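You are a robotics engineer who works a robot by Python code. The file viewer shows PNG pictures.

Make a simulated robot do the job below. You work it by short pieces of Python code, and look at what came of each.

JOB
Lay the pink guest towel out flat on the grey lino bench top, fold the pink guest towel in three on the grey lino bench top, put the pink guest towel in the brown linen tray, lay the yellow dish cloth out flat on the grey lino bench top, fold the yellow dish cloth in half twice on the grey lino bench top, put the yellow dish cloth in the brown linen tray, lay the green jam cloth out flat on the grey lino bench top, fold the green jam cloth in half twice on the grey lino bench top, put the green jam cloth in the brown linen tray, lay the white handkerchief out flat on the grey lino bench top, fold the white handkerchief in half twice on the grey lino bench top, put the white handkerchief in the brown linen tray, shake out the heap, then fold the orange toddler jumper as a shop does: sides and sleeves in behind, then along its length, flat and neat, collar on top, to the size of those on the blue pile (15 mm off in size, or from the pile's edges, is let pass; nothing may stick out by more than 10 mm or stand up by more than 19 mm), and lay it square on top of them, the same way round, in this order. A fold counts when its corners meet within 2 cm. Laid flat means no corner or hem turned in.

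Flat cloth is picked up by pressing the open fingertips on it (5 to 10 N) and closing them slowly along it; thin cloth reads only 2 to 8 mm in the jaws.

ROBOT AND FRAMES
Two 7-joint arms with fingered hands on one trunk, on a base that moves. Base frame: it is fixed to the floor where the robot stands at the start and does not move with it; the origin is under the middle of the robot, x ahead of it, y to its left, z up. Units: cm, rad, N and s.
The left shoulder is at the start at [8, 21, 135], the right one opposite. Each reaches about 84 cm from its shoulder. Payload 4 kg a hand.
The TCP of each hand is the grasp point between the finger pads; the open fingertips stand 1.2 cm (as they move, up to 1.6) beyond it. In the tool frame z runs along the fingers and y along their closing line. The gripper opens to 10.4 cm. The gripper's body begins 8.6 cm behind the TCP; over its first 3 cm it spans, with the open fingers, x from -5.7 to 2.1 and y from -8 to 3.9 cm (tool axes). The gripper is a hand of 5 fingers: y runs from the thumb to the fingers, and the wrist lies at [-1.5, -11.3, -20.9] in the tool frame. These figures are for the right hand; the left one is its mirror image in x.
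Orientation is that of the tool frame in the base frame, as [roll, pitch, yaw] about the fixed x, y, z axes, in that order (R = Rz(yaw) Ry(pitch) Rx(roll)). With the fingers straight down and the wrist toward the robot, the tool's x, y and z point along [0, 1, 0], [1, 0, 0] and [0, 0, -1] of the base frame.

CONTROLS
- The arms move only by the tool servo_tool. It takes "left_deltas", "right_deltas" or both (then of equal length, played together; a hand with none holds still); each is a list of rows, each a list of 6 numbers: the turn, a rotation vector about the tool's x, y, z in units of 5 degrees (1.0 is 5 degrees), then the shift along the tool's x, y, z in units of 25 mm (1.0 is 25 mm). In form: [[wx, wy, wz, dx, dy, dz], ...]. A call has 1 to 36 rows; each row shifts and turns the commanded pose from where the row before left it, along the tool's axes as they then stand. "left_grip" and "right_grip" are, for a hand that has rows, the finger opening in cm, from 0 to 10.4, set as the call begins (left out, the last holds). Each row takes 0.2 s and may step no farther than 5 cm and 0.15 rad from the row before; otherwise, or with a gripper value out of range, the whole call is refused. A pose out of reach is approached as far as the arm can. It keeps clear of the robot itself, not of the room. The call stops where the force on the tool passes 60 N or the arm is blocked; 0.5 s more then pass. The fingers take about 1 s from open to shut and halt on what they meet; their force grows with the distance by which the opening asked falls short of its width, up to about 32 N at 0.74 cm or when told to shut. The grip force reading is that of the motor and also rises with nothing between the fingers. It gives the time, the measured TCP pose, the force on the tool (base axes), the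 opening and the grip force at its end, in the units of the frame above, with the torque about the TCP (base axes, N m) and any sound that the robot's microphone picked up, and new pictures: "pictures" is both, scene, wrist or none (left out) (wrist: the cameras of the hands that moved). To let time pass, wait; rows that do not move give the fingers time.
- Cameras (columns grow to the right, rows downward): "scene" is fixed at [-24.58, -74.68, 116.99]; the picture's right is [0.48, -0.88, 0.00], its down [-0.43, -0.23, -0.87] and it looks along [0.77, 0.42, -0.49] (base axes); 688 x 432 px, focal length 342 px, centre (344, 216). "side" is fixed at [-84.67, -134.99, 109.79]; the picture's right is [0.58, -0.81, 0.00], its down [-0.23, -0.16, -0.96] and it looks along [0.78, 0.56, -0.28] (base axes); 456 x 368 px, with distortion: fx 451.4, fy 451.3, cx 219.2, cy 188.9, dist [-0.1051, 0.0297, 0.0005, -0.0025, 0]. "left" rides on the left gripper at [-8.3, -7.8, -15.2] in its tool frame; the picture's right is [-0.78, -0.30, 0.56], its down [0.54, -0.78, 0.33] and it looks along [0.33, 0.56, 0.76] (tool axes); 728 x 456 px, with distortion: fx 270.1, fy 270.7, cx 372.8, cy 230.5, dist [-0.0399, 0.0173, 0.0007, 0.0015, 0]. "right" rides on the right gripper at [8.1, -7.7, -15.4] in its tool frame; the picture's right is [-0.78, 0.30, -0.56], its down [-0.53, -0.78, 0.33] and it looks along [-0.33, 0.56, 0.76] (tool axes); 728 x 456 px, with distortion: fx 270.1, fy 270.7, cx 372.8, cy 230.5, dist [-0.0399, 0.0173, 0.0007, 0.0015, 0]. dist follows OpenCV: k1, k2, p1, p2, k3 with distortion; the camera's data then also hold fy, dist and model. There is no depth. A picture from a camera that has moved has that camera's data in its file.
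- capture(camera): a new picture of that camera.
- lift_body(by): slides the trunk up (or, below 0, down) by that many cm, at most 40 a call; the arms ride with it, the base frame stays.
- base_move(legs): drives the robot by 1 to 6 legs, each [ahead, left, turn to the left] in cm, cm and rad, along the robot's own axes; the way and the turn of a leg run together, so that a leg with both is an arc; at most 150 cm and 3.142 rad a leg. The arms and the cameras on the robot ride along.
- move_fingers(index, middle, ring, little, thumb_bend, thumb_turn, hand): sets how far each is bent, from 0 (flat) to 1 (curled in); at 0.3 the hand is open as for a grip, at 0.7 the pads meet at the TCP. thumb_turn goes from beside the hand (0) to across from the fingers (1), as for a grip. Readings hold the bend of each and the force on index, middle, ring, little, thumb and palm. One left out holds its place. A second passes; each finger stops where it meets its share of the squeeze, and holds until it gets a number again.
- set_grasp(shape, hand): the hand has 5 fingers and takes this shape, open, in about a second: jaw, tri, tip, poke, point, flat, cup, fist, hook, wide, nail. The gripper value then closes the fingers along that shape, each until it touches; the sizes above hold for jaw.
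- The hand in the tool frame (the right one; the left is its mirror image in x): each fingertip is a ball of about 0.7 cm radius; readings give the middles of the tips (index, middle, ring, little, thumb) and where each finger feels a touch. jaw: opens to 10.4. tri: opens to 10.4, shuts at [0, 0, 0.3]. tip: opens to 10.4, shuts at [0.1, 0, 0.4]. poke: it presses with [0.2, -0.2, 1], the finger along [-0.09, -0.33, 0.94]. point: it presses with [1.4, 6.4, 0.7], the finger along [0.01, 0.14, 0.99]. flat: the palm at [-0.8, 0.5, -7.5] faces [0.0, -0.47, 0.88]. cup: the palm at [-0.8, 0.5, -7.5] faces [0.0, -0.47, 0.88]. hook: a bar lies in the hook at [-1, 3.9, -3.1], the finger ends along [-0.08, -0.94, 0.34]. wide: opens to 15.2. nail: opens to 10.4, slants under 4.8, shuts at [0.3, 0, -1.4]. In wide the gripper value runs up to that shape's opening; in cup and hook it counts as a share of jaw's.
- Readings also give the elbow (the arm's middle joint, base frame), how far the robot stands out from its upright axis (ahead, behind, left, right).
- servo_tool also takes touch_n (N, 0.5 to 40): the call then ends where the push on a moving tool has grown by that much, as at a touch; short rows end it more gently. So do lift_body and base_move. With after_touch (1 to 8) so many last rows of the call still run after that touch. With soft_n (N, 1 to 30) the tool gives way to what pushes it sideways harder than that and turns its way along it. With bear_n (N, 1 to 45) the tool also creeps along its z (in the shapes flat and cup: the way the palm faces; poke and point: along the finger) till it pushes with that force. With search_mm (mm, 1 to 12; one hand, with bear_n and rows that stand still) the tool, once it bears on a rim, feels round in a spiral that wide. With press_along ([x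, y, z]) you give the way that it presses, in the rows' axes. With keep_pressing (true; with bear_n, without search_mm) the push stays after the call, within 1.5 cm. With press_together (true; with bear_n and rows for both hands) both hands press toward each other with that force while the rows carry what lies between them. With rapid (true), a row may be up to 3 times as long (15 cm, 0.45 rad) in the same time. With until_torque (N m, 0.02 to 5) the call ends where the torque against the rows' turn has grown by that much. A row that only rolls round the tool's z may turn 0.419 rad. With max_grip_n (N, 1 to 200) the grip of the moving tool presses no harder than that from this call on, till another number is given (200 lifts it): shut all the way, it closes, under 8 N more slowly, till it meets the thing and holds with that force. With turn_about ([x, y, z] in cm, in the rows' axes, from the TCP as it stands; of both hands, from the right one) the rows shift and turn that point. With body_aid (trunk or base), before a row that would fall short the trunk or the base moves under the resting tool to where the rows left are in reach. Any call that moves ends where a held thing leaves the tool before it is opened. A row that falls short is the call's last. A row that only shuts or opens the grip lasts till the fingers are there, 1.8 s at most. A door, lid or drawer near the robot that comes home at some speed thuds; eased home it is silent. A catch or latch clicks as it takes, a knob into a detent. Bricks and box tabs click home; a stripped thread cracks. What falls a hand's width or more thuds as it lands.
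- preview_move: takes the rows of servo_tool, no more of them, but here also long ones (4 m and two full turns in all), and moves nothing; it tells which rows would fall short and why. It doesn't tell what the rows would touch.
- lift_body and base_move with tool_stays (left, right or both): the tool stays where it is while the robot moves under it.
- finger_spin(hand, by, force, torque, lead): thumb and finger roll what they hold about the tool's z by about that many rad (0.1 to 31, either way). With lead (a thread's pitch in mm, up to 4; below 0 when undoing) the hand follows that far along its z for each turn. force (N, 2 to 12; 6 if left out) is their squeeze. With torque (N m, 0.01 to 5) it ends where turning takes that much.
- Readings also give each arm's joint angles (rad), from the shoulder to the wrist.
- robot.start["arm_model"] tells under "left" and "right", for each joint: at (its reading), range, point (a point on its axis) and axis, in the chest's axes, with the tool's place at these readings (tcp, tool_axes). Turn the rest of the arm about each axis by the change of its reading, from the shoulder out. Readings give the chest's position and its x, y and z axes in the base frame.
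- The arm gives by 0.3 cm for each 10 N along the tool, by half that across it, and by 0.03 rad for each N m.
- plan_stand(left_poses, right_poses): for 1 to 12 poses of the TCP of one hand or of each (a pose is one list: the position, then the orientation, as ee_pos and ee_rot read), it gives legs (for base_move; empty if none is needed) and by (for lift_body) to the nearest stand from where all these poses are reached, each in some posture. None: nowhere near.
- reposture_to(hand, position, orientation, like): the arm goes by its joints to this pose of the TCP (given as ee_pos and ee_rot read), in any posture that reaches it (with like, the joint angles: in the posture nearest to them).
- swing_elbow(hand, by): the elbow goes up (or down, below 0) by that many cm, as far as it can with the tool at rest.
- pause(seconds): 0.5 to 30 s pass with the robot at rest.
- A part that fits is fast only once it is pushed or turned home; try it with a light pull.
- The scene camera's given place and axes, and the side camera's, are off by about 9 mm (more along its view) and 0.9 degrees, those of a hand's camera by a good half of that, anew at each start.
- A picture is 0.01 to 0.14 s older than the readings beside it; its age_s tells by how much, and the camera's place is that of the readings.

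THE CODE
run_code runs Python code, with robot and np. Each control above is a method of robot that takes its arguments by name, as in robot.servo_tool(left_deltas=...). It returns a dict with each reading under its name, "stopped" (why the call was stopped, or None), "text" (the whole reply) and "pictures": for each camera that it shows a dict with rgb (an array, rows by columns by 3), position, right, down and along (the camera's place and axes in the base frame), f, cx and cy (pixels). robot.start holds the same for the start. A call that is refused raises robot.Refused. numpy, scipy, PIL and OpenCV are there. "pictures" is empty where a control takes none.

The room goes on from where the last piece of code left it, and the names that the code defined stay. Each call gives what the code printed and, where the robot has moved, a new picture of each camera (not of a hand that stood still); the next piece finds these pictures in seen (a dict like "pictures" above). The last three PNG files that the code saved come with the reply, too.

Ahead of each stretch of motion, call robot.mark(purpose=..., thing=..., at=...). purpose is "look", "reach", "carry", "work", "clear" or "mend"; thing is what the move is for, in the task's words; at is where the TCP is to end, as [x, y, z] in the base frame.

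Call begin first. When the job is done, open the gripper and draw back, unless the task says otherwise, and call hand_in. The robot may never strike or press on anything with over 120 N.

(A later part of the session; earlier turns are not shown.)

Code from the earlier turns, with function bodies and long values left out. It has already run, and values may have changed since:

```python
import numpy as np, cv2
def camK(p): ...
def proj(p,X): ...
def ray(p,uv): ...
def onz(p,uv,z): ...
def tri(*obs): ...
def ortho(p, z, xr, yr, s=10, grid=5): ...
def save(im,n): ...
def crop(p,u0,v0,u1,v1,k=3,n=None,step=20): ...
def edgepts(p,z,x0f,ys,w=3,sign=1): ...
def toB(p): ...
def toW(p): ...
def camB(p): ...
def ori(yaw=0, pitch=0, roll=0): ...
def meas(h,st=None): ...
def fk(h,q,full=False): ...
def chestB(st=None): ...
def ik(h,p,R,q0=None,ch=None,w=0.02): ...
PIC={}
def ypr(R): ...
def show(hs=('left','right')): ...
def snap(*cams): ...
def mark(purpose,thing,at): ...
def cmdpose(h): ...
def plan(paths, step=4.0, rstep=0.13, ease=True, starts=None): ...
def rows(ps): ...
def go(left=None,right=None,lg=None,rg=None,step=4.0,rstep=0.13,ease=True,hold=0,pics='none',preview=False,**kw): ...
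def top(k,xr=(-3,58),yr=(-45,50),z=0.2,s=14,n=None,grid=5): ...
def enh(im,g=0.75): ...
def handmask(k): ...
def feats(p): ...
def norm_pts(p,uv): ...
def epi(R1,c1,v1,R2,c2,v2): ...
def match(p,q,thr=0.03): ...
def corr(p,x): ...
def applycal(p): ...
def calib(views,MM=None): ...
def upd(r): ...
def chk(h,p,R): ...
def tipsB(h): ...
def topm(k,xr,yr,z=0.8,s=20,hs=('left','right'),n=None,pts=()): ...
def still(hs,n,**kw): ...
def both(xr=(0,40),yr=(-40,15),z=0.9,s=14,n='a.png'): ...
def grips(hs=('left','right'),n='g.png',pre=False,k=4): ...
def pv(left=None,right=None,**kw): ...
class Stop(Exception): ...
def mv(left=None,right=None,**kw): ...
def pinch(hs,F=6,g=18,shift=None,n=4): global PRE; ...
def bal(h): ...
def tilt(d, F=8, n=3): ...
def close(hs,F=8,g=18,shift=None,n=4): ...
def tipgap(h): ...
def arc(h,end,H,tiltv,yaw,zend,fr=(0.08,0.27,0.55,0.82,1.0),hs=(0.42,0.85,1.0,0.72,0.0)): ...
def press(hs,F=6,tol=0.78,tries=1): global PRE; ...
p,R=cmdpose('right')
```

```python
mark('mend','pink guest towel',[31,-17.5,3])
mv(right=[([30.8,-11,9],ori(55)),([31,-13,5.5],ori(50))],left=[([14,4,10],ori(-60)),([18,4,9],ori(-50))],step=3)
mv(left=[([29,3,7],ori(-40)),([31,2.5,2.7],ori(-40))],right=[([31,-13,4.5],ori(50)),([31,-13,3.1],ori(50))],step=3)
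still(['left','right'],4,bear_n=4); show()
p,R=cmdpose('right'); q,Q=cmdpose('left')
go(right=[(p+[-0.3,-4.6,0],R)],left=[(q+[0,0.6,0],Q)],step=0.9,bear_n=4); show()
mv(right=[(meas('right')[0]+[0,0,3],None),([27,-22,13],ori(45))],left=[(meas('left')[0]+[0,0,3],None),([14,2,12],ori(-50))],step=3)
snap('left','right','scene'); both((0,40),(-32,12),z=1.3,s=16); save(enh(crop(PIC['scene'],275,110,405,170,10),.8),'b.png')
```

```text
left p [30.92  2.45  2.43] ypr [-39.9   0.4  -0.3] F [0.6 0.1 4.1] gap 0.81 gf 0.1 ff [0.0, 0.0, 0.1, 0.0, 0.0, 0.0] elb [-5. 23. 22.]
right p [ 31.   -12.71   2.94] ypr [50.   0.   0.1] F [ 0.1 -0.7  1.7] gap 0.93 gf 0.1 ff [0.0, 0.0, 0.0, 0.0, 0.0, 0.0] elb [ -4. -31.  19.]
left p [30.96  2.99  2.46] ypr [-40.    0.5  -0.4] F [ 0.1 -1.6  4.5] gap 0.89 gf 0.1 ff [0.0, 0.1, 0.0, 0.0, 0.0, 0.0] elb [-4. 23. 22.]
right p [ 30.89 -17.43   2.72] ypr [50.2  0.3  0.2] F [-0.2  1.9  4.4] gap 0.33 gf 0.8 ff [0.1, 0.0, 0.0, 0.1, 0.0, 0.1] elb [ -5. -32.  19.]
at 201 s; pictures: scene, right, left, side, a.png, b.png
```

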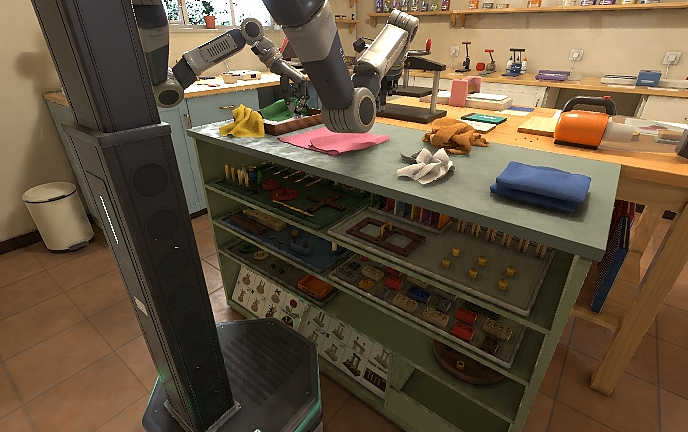

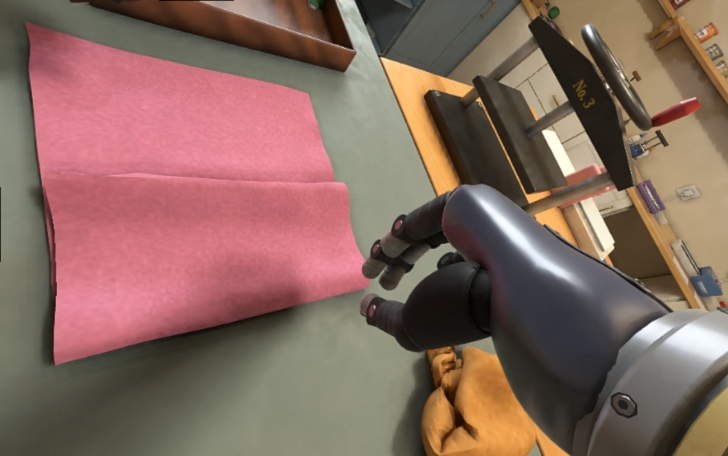

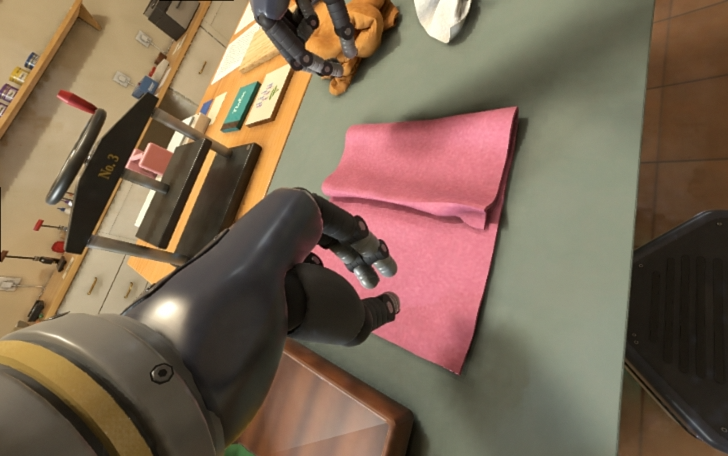

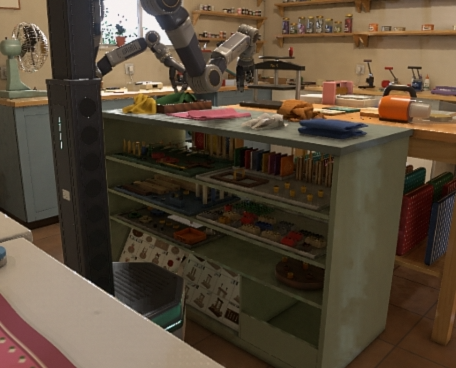

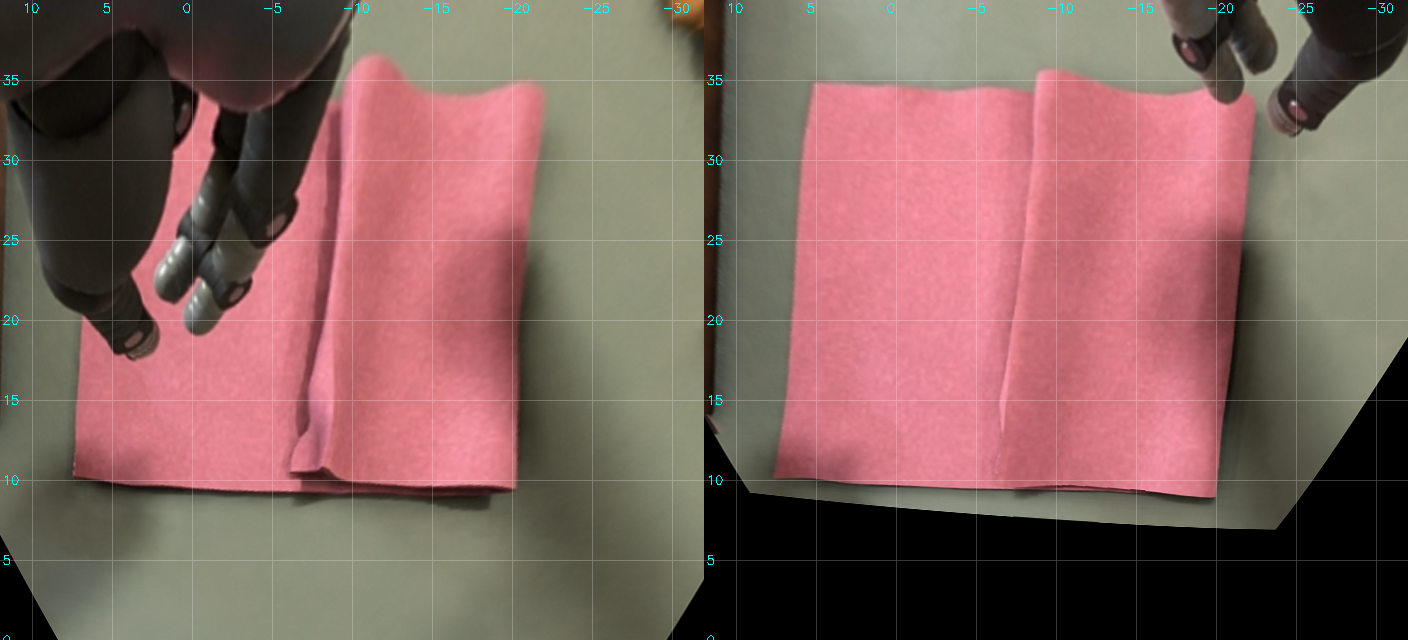

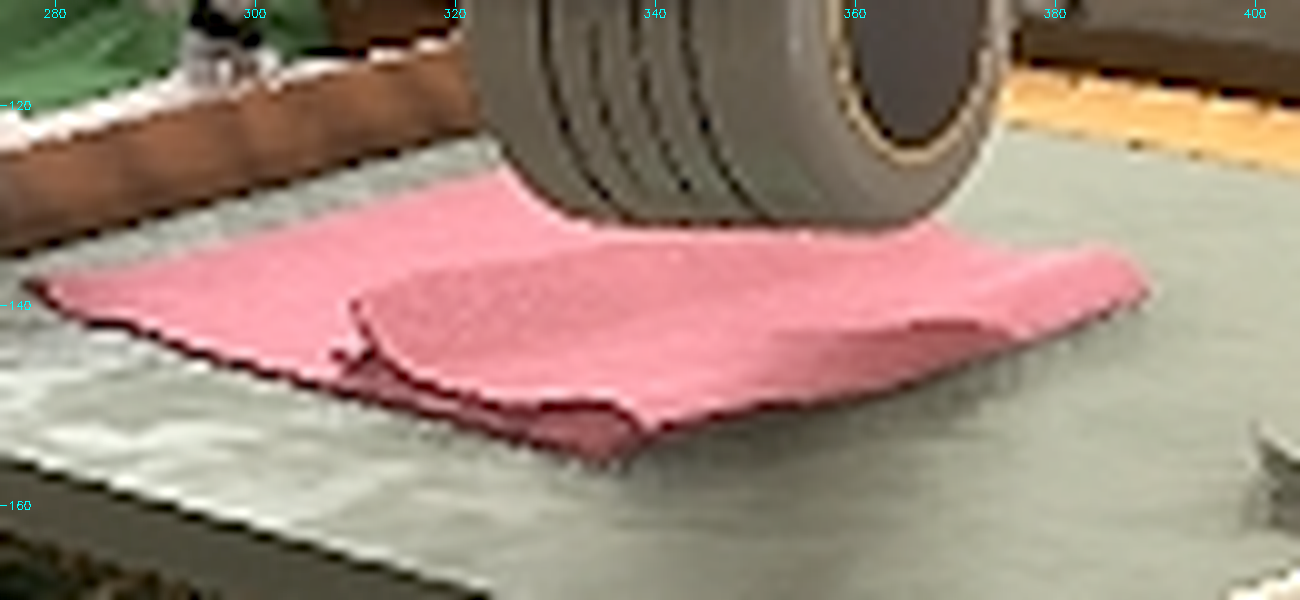

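```python
mark('mend','pink guest towel',[21.8,-19.8,3])
mv(left=[([21,1.5,6],ori(-45)),([22.3,1.0,2.6],ori(-45))],right=[([22.5,-15,7],ori(45)),([22,-14.6,3.0],ori(45))],step=3)
still(['left','right'],4,bear_n=3.5); show()
p,R=cmdpose('right'); q,Q=cmdpose('left')
go(right=[(p+[-0.3,-5.2,0],R)],left=[(q,Q)],step=0.9,bear_n=3.5); show()
mv(right=[(meas('right')[0]+[0,0,3],None),([25,-22,13],ori(45))],left=[(meas('left')[0]+[0,0,3],None),([14,2,12],ori(-50))],step=3)
snap('left','right','scene'); both((0,40),(-32,12),z=1.3,s=16); save(enh(crop(PIC['scene'],275,110,405,170,10),.8),'b.png')
```

```text
left p [22.22  1.03  2.43] ypr [-44.9   0.3   0.1] F [ 0.5 -0.4  2.4] gap 0.94 gf 0.0 ff [0.0, 0.0, 0.0, 0.0, 0.0, 0.0] elb [-11.  24.  19.]
right p [ 21.99 -14.6    2.93] ypr [45.1 -0.1  0.2] F [ 1.3 -0.2  2.7] gap 0.74 gf 0.0 ff [0.0, 0.0, 0.1, 0.1, 0.0, 0.0] elb [-13. -32.  15.]
left p [22.2   1.    2.41] ypr [-44.9   0.3   0.1] F [ 0.4 -1.4  4.6] gap 0.78 gf 0.1 ff [0.0, 0.0, 0.0, 0.0, 0.0, 0.0] elb [-11.  24.  19.]
right p [ 21.7  -19.7    2.84] ypr [45.2 -0.1  0.1] F [0.2 3.  2.9] gap 0.72 gf 0.1 ff [0.1, 0.0, 0.1, 0.1, 0.1, 0.0] elb [-14. -33.  15.]
at 208 s; pictures: scene, right, side, a.png, b.png
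```

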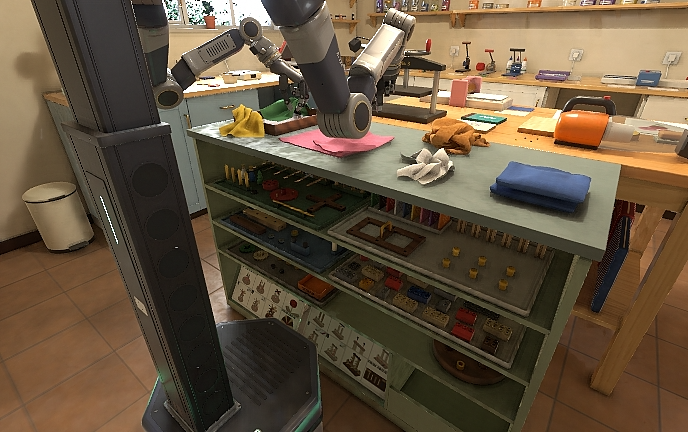

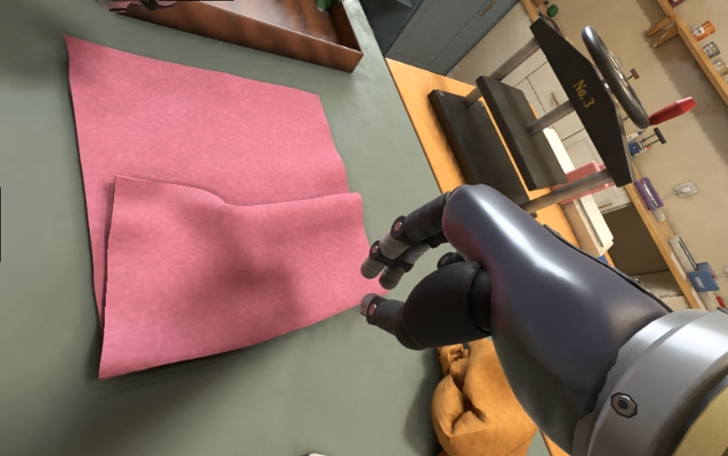

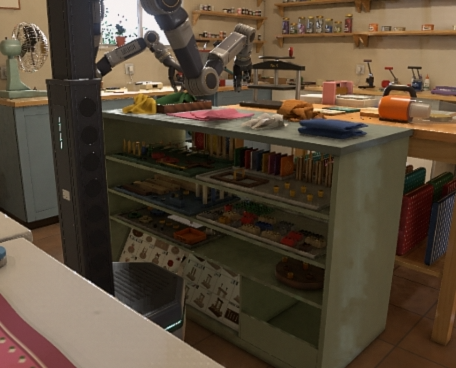

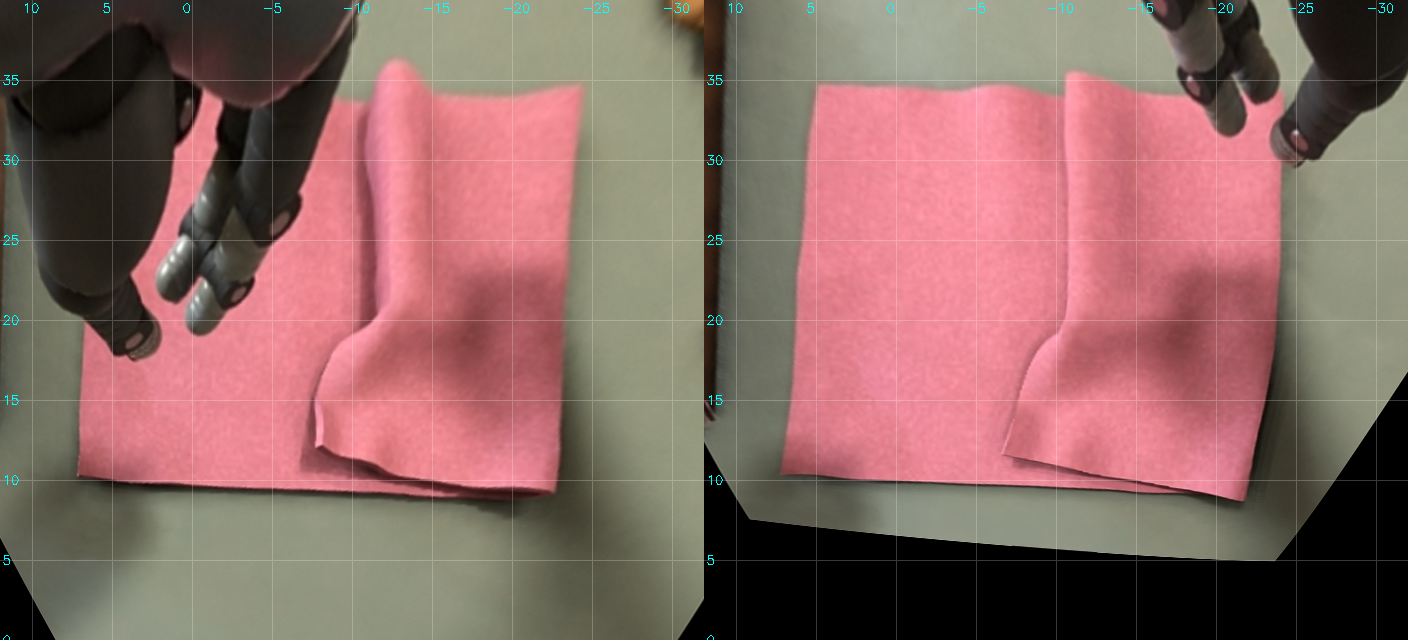

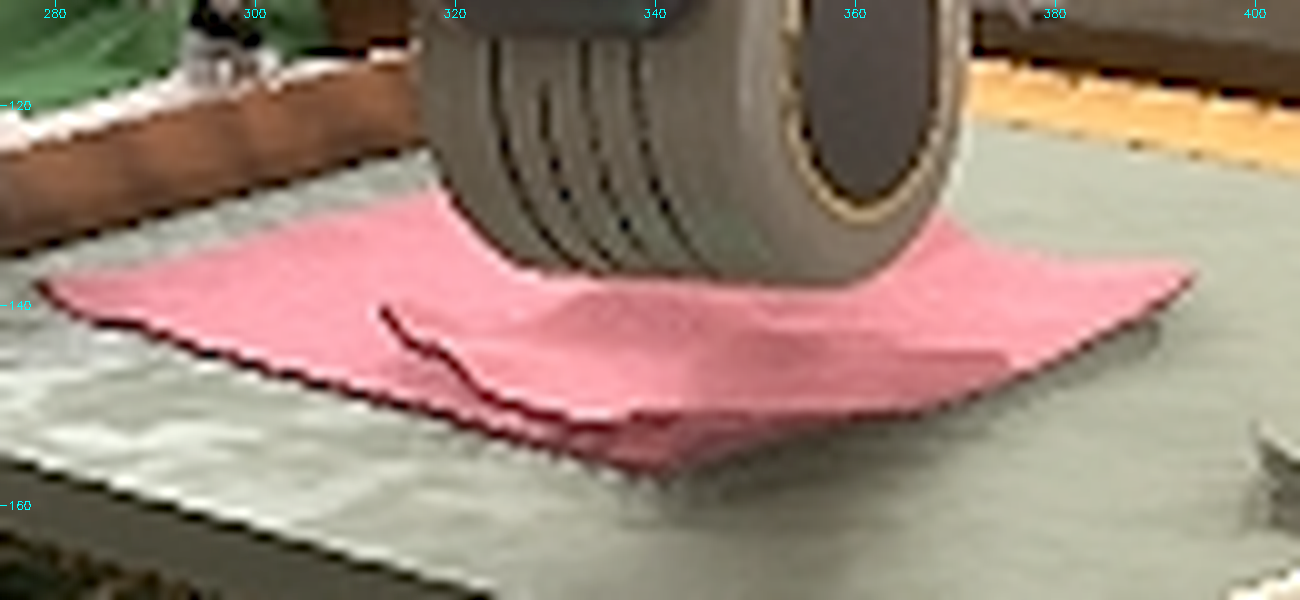

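```python
mark('mend','pink guest towel',[29,-19,3])
mv(left=[([26,0.5,6],ori(-45)),([28.5,0.0,2.6],ori(-45))],right=[([28.5,-17.5,7],ori(45)),([29,-16.8,3.0],ori(45))],step=3)
still(['left','right'],4,bear_n=3.5); show()
p,R=cmdpose('right'); q,Q=cmdpose('left')
go(right=[(p+[-0.3,-2.2,0],R)],left=[(q,Q)],step=0.7,bear_n=3.5); show()
snap('left','right'); save(enh(np.hstack([PIC['left']['rgb'],PIC['right']['rgb']]),.8),'c.png')
mv(right=[(meas('right')[0]+[0,0,3],None),([28,-20,11],ori(50))],left=[(meas('left')[0]+[0,0,3],None),([15,2,12],ori(-50))],step=3)
snap('left','right','scene'); both((0,40),(-32,12),z=1.3,s=16); save(enh(crop(PIC['scene'],275,110,405,170,10),.8),'b.png')
```

```text
left p [28.39  0.18  2.46] ypr [-45.3  -0.2  -0.1] F [0.3 0.2 2.7] gap 0.83 gf 0.1 ff [0.0, 0.1, 0.1, 0.0, 0.0, 0.0] elb [-5. 23. 21.]
right p [ 29.04 -16.64   2.77] ypr [45.   0.3 -0.4] F [1.8 0.3 3.8] gap 0.79 gf 0.0 ff [0.0, 0.1, 0.1, 0.0, 0.1, 0.0] elb [ -7. -32.  17.]
left p [28.34  0.05  2.52] ypr [-45.3  -0.1  -0.2] F [-1.  -1.2  3.4] gap 0.79 gf 0.0 ff [0.0, 0.0, 0.0, 0.1, 0.0, 0.0] elb [-5. 23. 21.]
right p [ 28.78 -18.7    2.78] ypr [45.1  0.4 -0.3] F [0.2 1.9 3.6] gap 0.76 gf 0.1 ff [0.0, 0.1, 0.0, 0.0, 0.0, 0.0] elb [ -7. -33.  17.]
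at 215 s; pictures: scene, right, left, side, c.png, a.png, b.png
```

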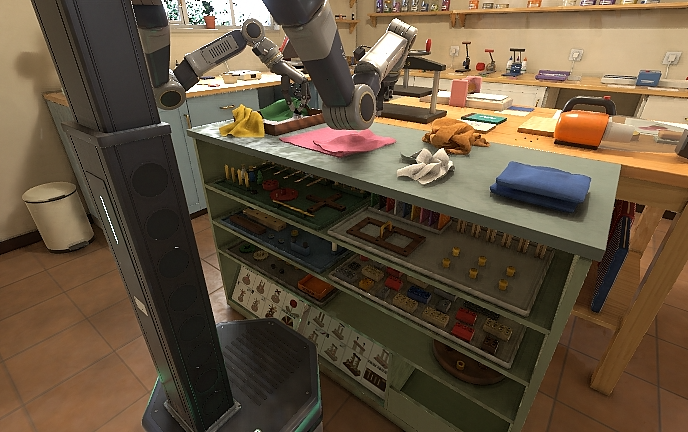

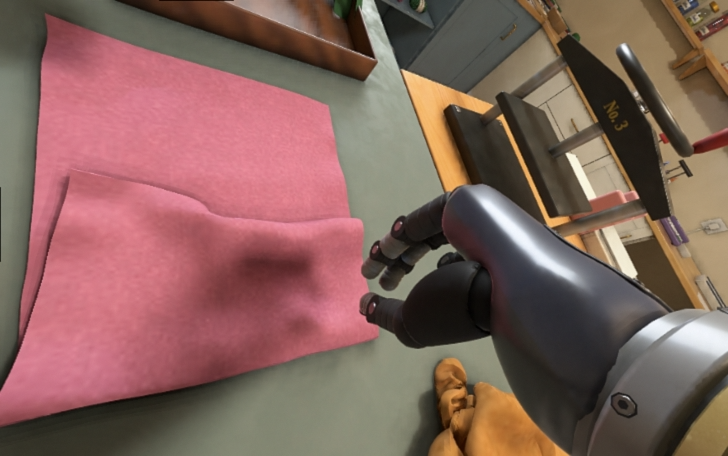

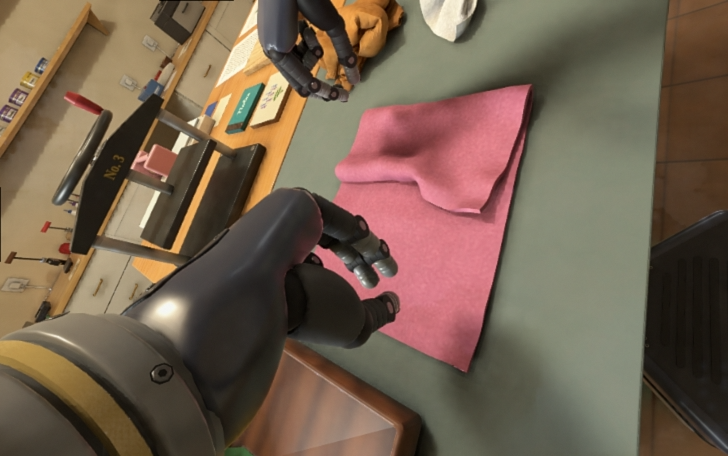

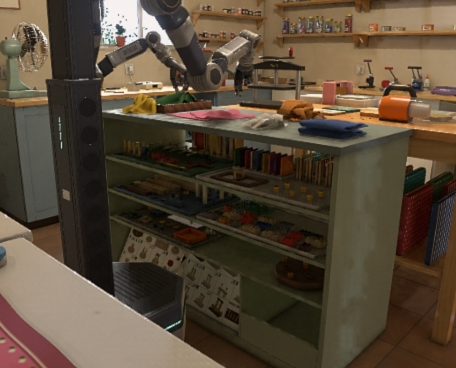

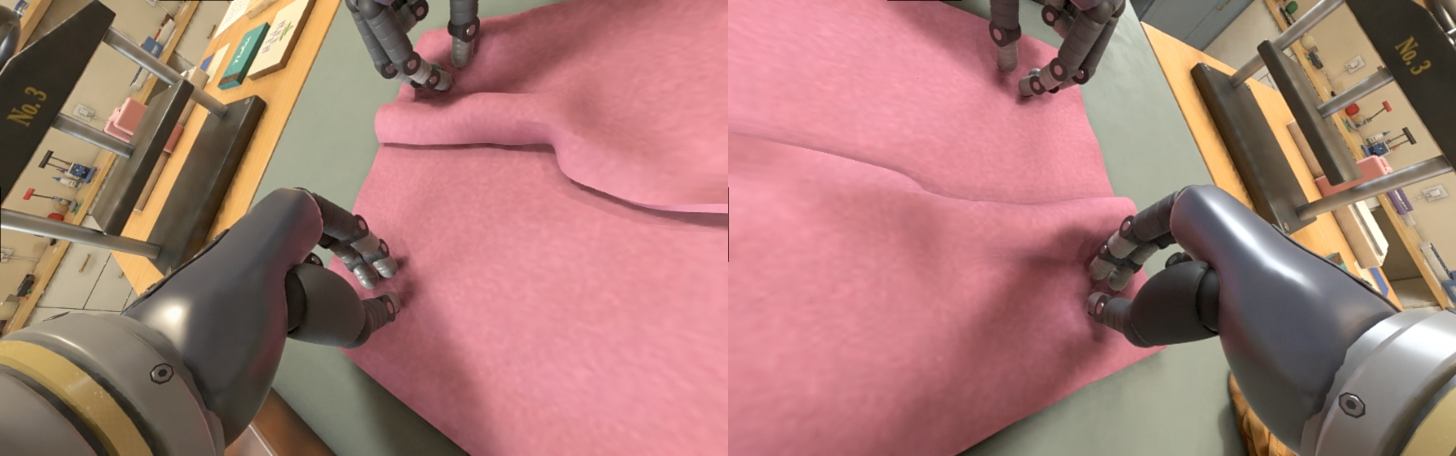

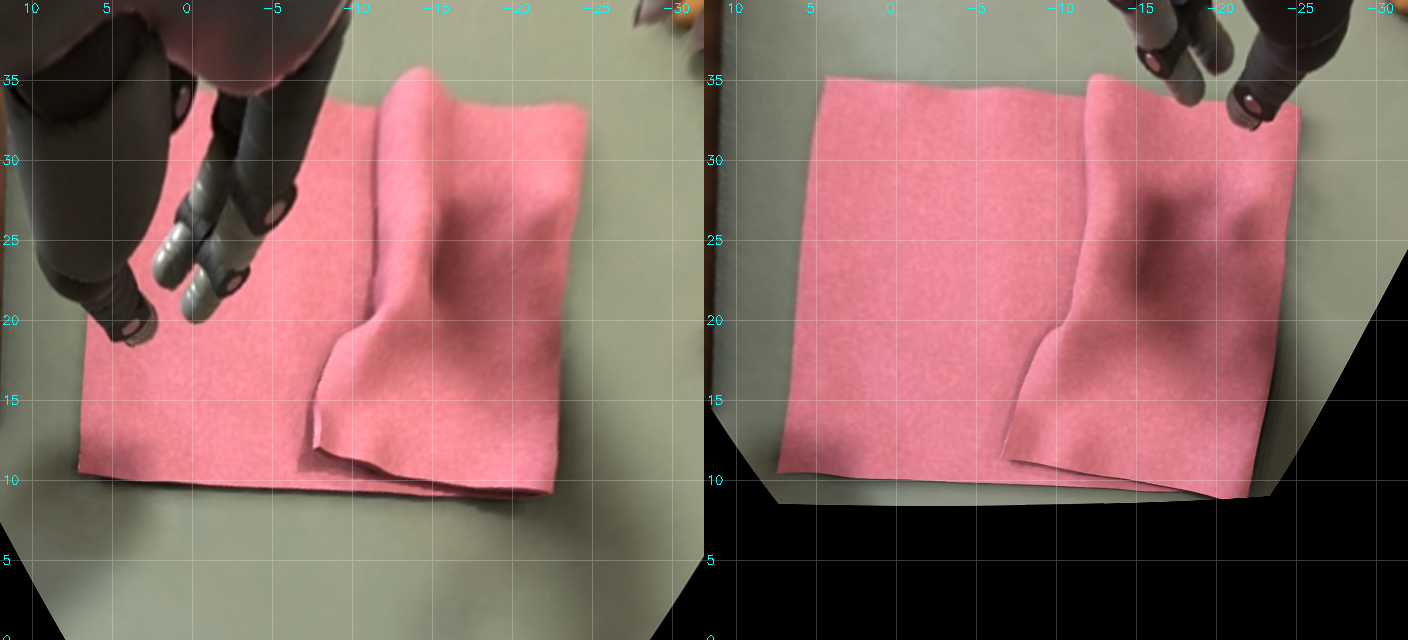

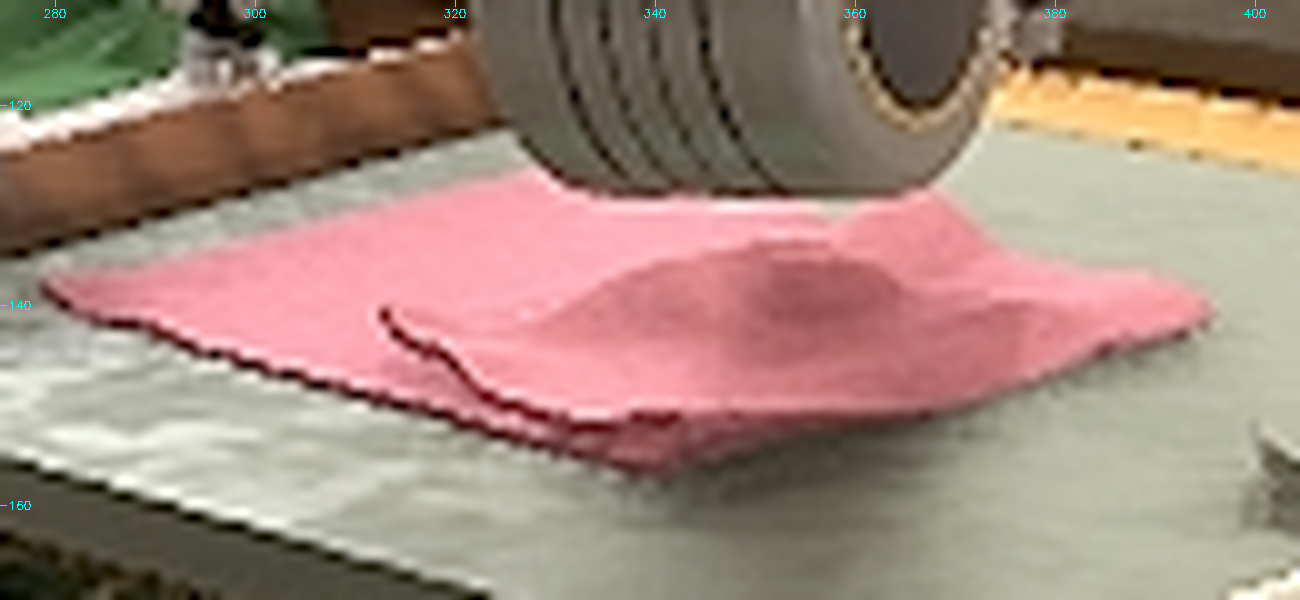

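```python
mark('mend','pink guest towel',[31.3,-13.8,3.4])
mv(right=[([30.8,-14.5,8],ori(72)),([31.3,-13.9,3.4],ori(76))],rg=4.8,step=2.5)
still(['right'],5,right_grip=0.3,max_grip_n=3); print(tipgap('right'))
mv(right=[([31.3,-14.2,5],None),([31.2,-15.3,8.5],None)],step=1.5); print(tipgap('right'))
snap('left','right','scene'); save(enh(np.hstack([crop(PIC['left'],290,60,550,240,3),crop(PIC['right'],230,180,490,360,3)]),.8),'c.png')
```

```text
[2.27, 2.29]
[2.31, 2.25]
at 220 s; pictures: scene, right, side, c.png
```

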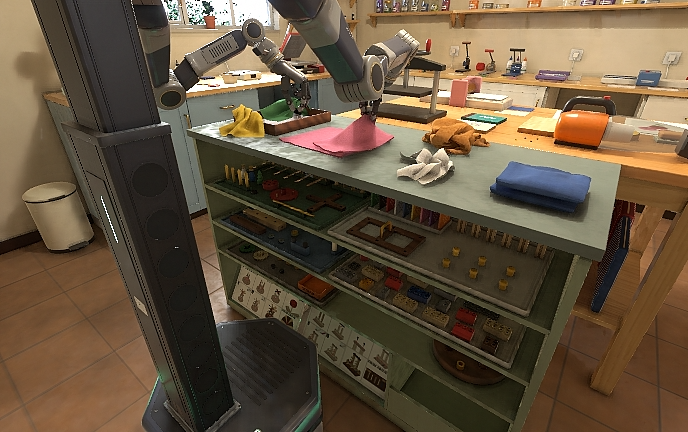

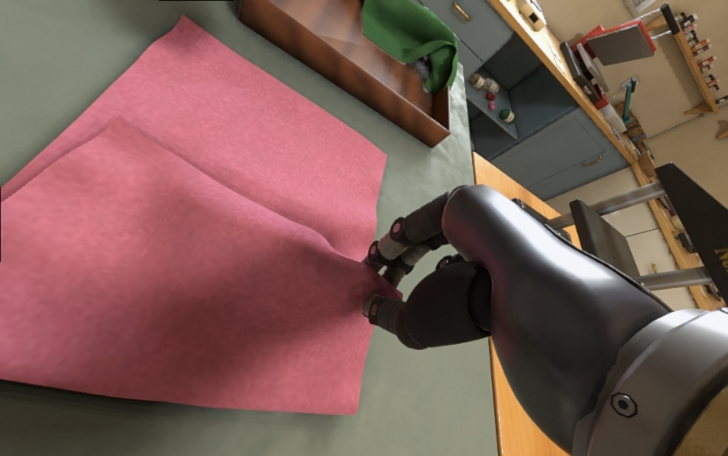

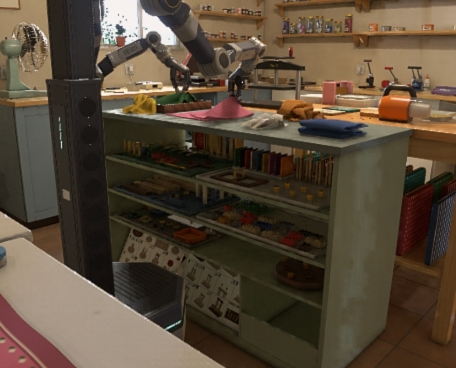

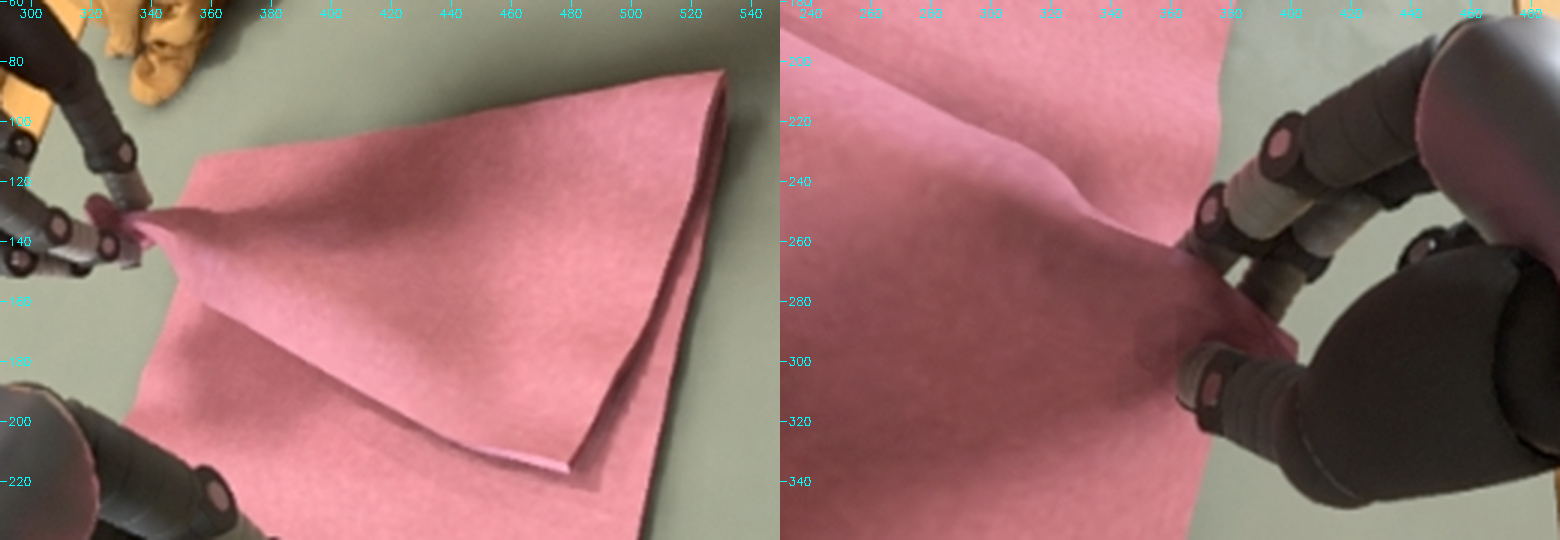

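```python
mark('clear','pink guest towel',[30.5,-12,12])
still(['right'],3,right_grip=7,max_grip_n=12)
mv(right=[([30.5,-13,12],ori(65))],step=2.5)
snap('left','right','scene'); both((0,40),(-32,12),z=1.3,s=16); save(enh(crop(PIC['scene'],275,110,405,170,10),.8),'b.png')
```

```text
at 223 s; pictures: scene, right, side, a.png, b.png
```

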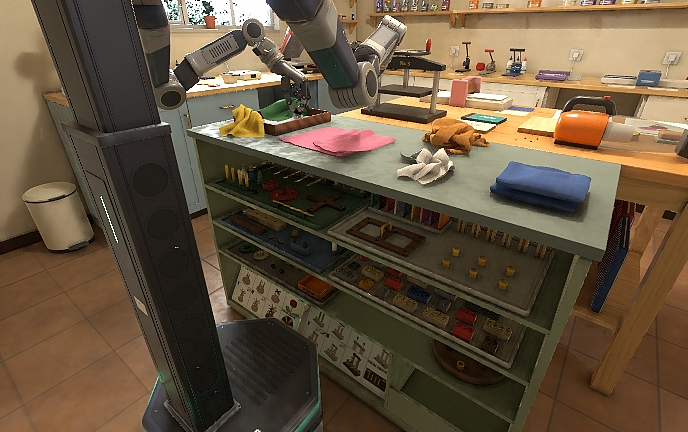

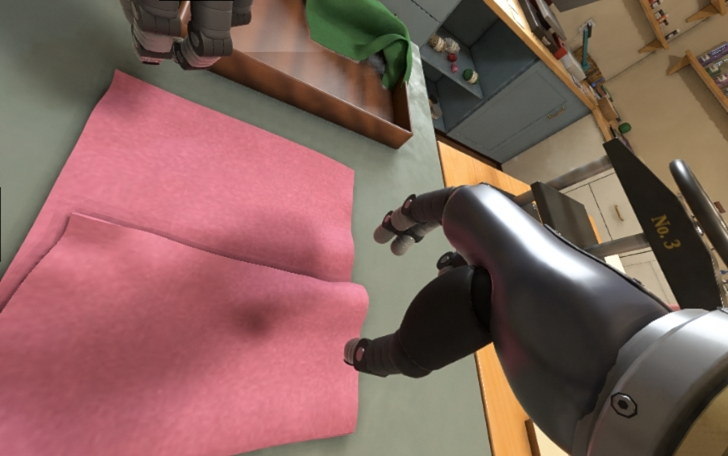

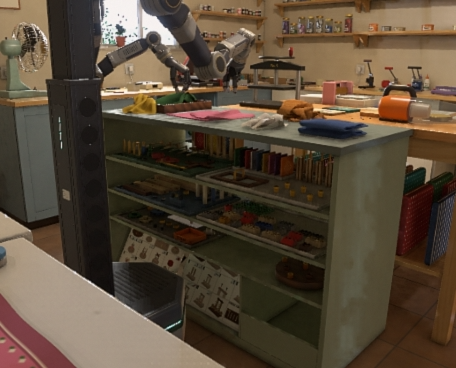

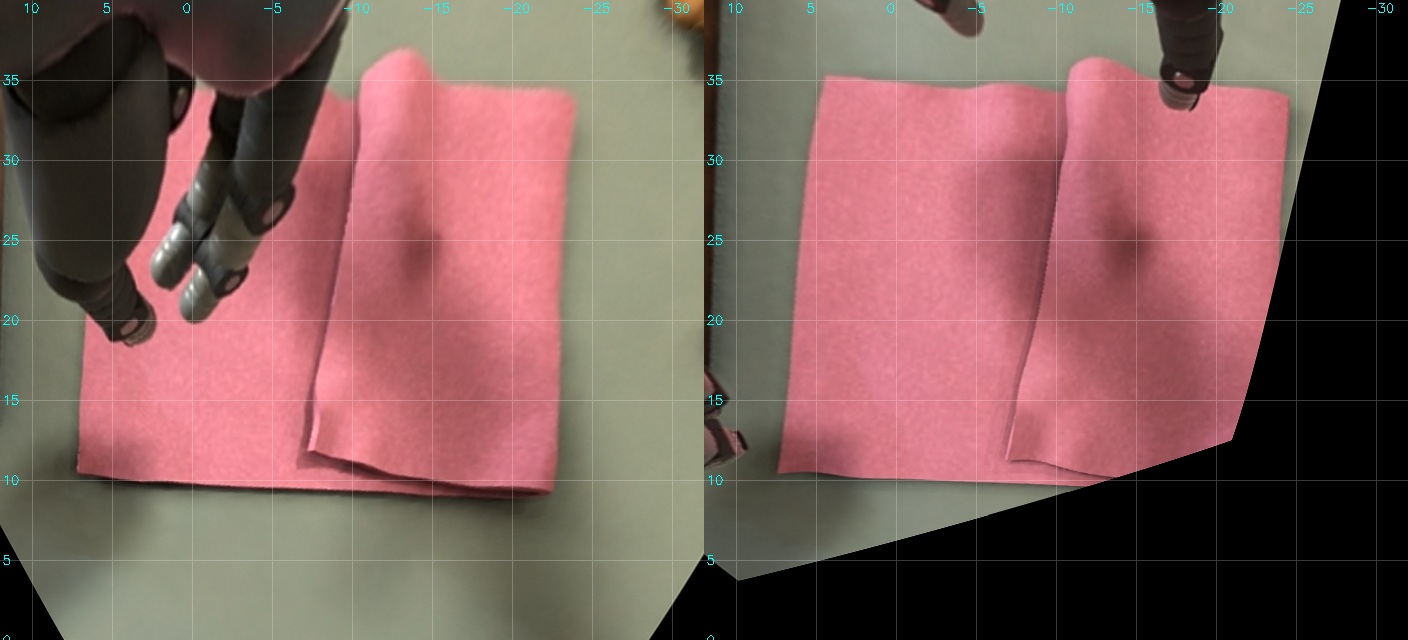

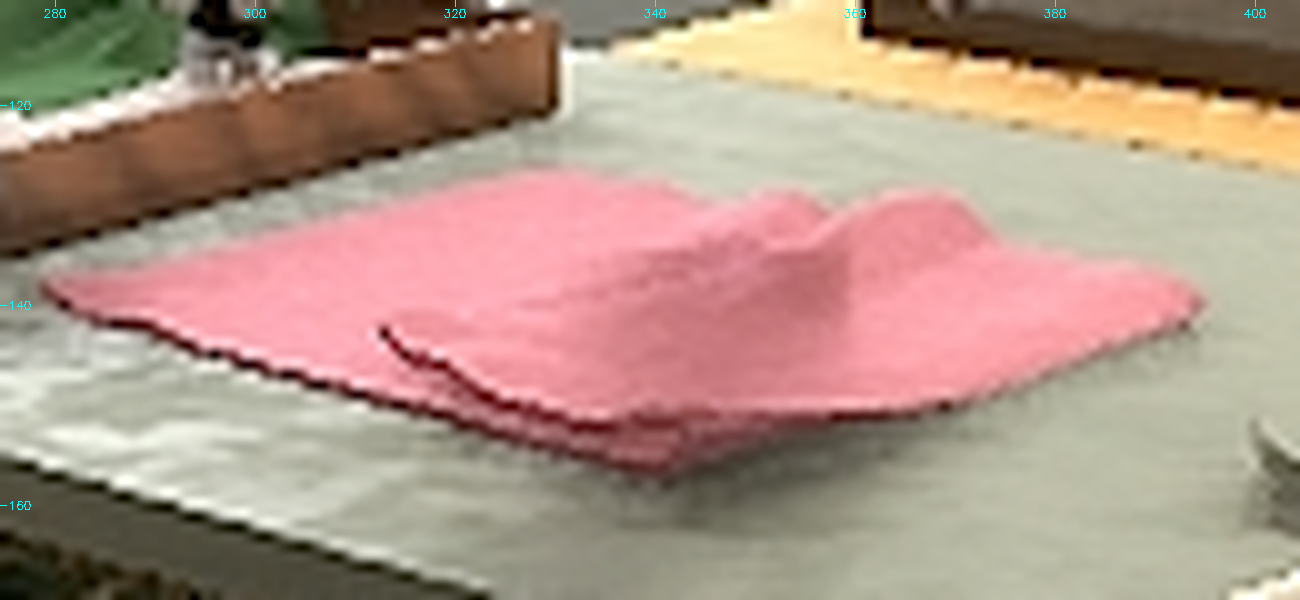

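```python
mark('mend','pink guest towel',[11.8,-14.8,3])
mv(left=[([19,-1,7],ori(-50)),([20.5,-3.0,2.6],ori(-50))],right=[([15,-14,8],ori(42)),([13.6,-13,3.0],ori(40))],rg=0.8,step=3.5)
still(['left','right'],4,bear_n=3.5); show()
p,R=cmdpose('right'); q,Q=cmdpose('left')
go(right=[(p+[-1.8,-2.0,0],R)],left=[(q,Q)],step=0.7,bear_n=3.5); show()
mark('reach','pink guest towel',[12.6,3,9])
mv(right=[(meas('right')[0]+[0,0,3],None),([20,-14,12],ori(50)),([29,-5,12],ori(58))],left=[(meas('left')[0]+[0,0,3],None),([15,2,11],ori(-65)),([12.6,3,11],ori(-75))],lg=4,rg=4,step=3)
snap('left','right','scene'); both((0,40),(-32,12),z=1.3,s=16); save(enh(crop(PIC['scene'],275,110,405,170,10),.8),'b.png')
```

```text
left p [20.57 -2.85  2.64] ypr [-49.9  -0.1   0.1] F [-0.3 -0.2  2.6] gap 0.74 gf 0.1 ff [0.0, 0.0, 0.1, 0.1, 0.0, 0.0] elb [-11.  23.  18.]
right p [ 13.65 -12.84   2.84] ypr [40.3  0.5 -0.2] F [0.8 0.6 2.2] gap 0.76 gf 0.1 ff [0.0, 0.0, 0.0, 0.0, 0.1, 0.0] elb [-21. -32.  13.]
left p [20.6 -2.9  2.6] ypr [-49.9  -0.   -0.1] F [-0.1 -0.3  3.1] gap 0.97 gf 0.0 ff [0.1, 0.0, 0.0, 0.1, 0.1, 0.1] elb [-11.  23.  19.]
right p [ 11.89 -14.86   2.85] ypr [40.2  0.5 -0.2] F [3.  1.1 3. ] gap 0.88 gf 0.0 ff [0.0, 0.0, 0.1, 0.0, 0.1, 0.0] elb [-23. -32.  13.]
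at 231 s; pictures: scene, right, left, side, a.png, b.png
```

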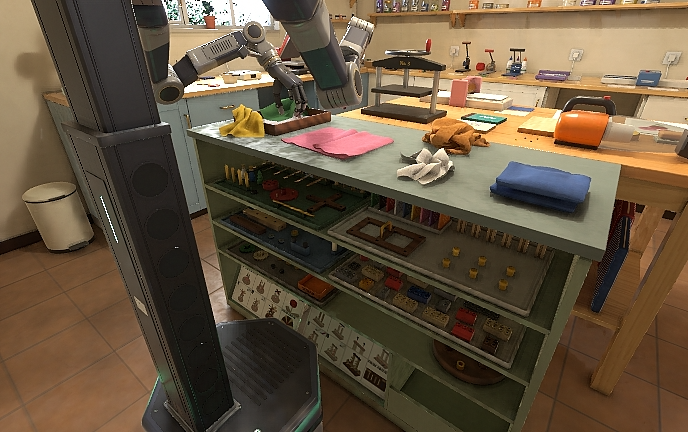

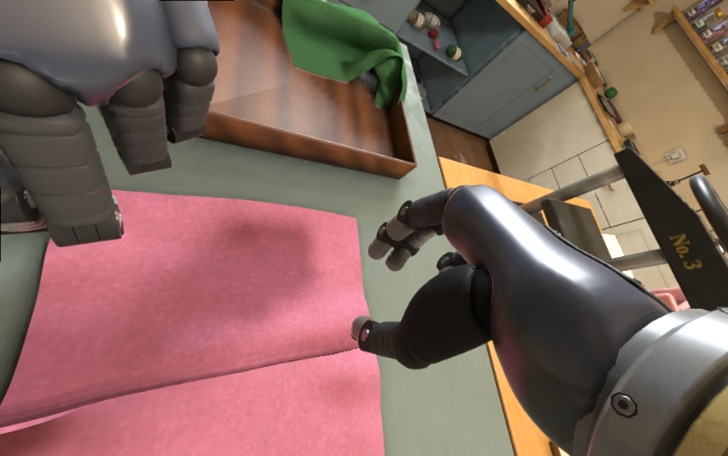

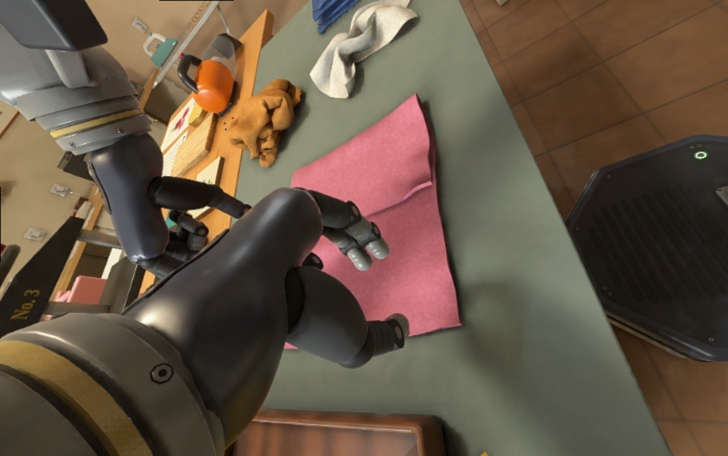

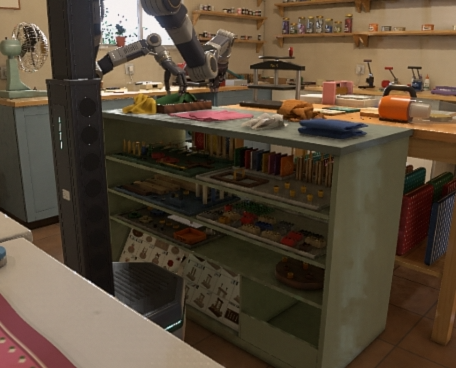

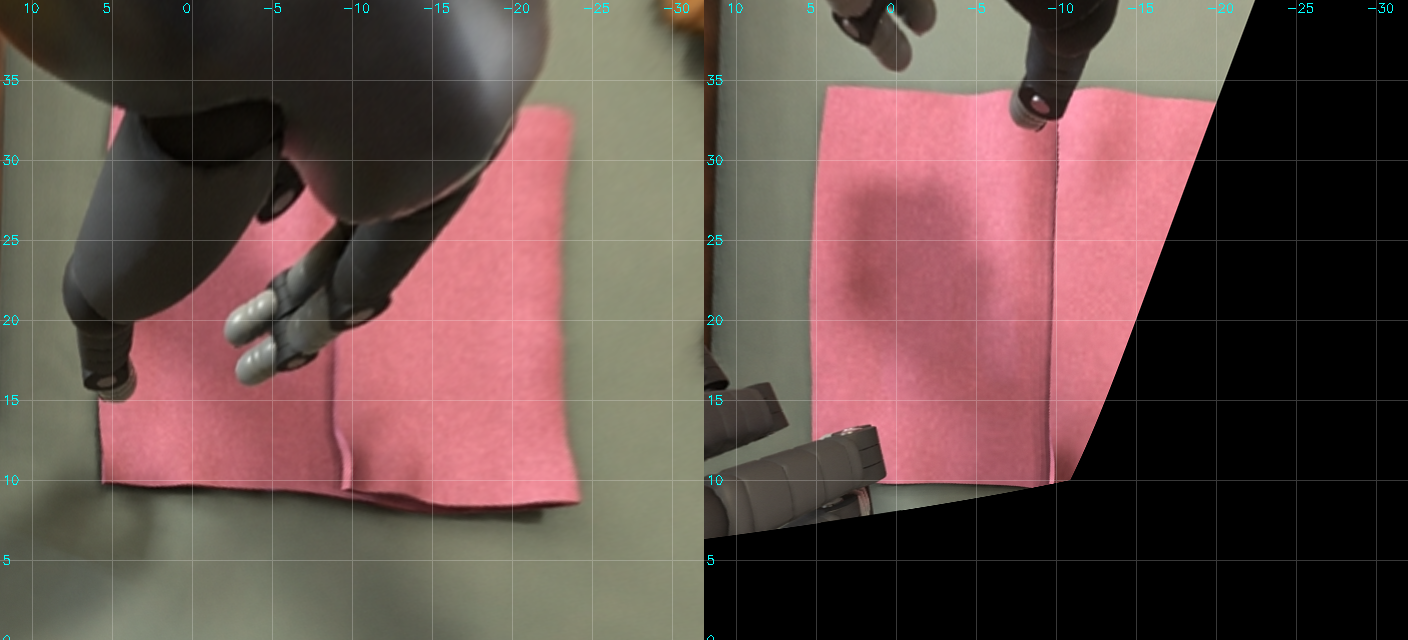

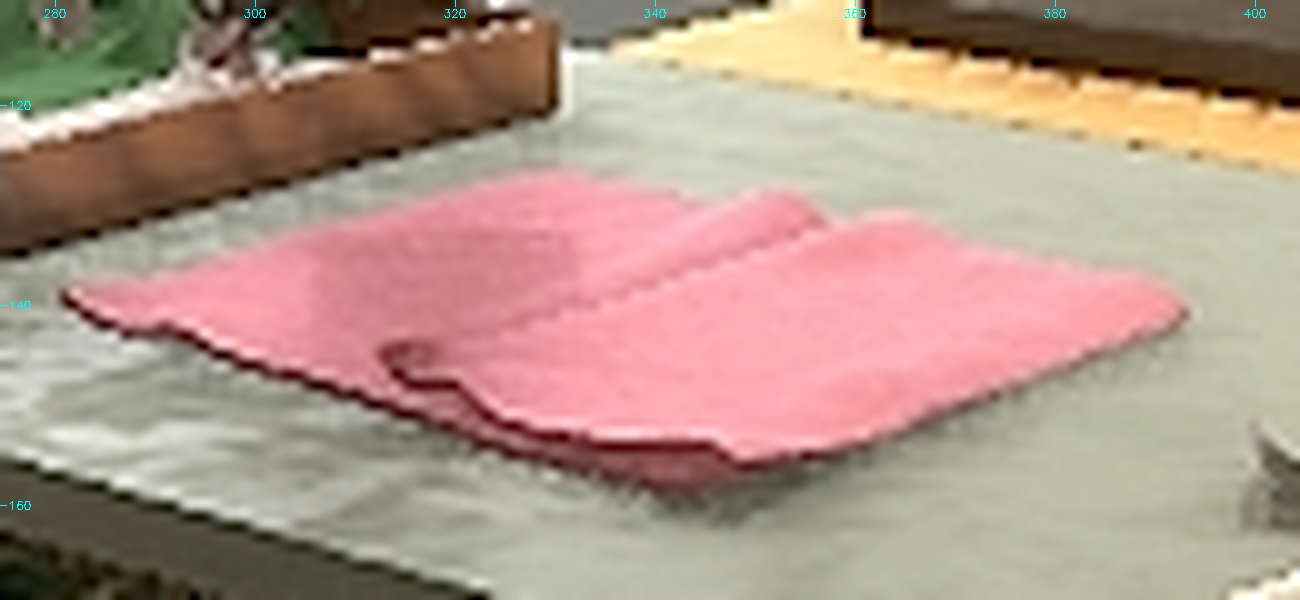

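```python
mark('reach','pink guest towel',[12.1,1.9,2.6])
upd(robot.lift_body(by=-3))
mv(left=[([12.1,1.9,5.5],ori(-86,0.6)),([12.1,1.9,2.7],ori(-88,0.6))],right=[([32,0.6,5.5],ori(70,0.6)),([32.1,1.0,2.7],ori(72,0.6))],step=2.5)
press(['left','right'],F=6)
close(['left','right'],F=6,g=11,n=5,shift={'left':(0,-1.5),'right':(-0.2,-0.8)}); grips(pre=True,k=2)
```

```text
bal {'left': (6.0, 0.09, 0.38), 'right': (3.9, -0.7, 0.59)}
left pressed [12.08  1.88  2.54] [-88.2, 0.5, -0.1]
right pressed [32.2   1.11  2.45] [72.5, 0.8, -0.4]
left mid ([2.23, 2.23], (6.0, 0.26, 0.05)) dt 1.8 now [12.07  0.52  2.55] tipgap [1.49, 1.66] gap 0.0 F [0.2, -0.5, 6.2]
right mid ([2.12, 2.08], (4.0, -0.0, 1.17)) dt 1.8 now [32.07  0.43  2.48] tipgap [1.65, 1.59] gap 1.01 F [0.5, 0.9, 4.5]
at 238 s; pictures: scene, right, left, side, g.png
```

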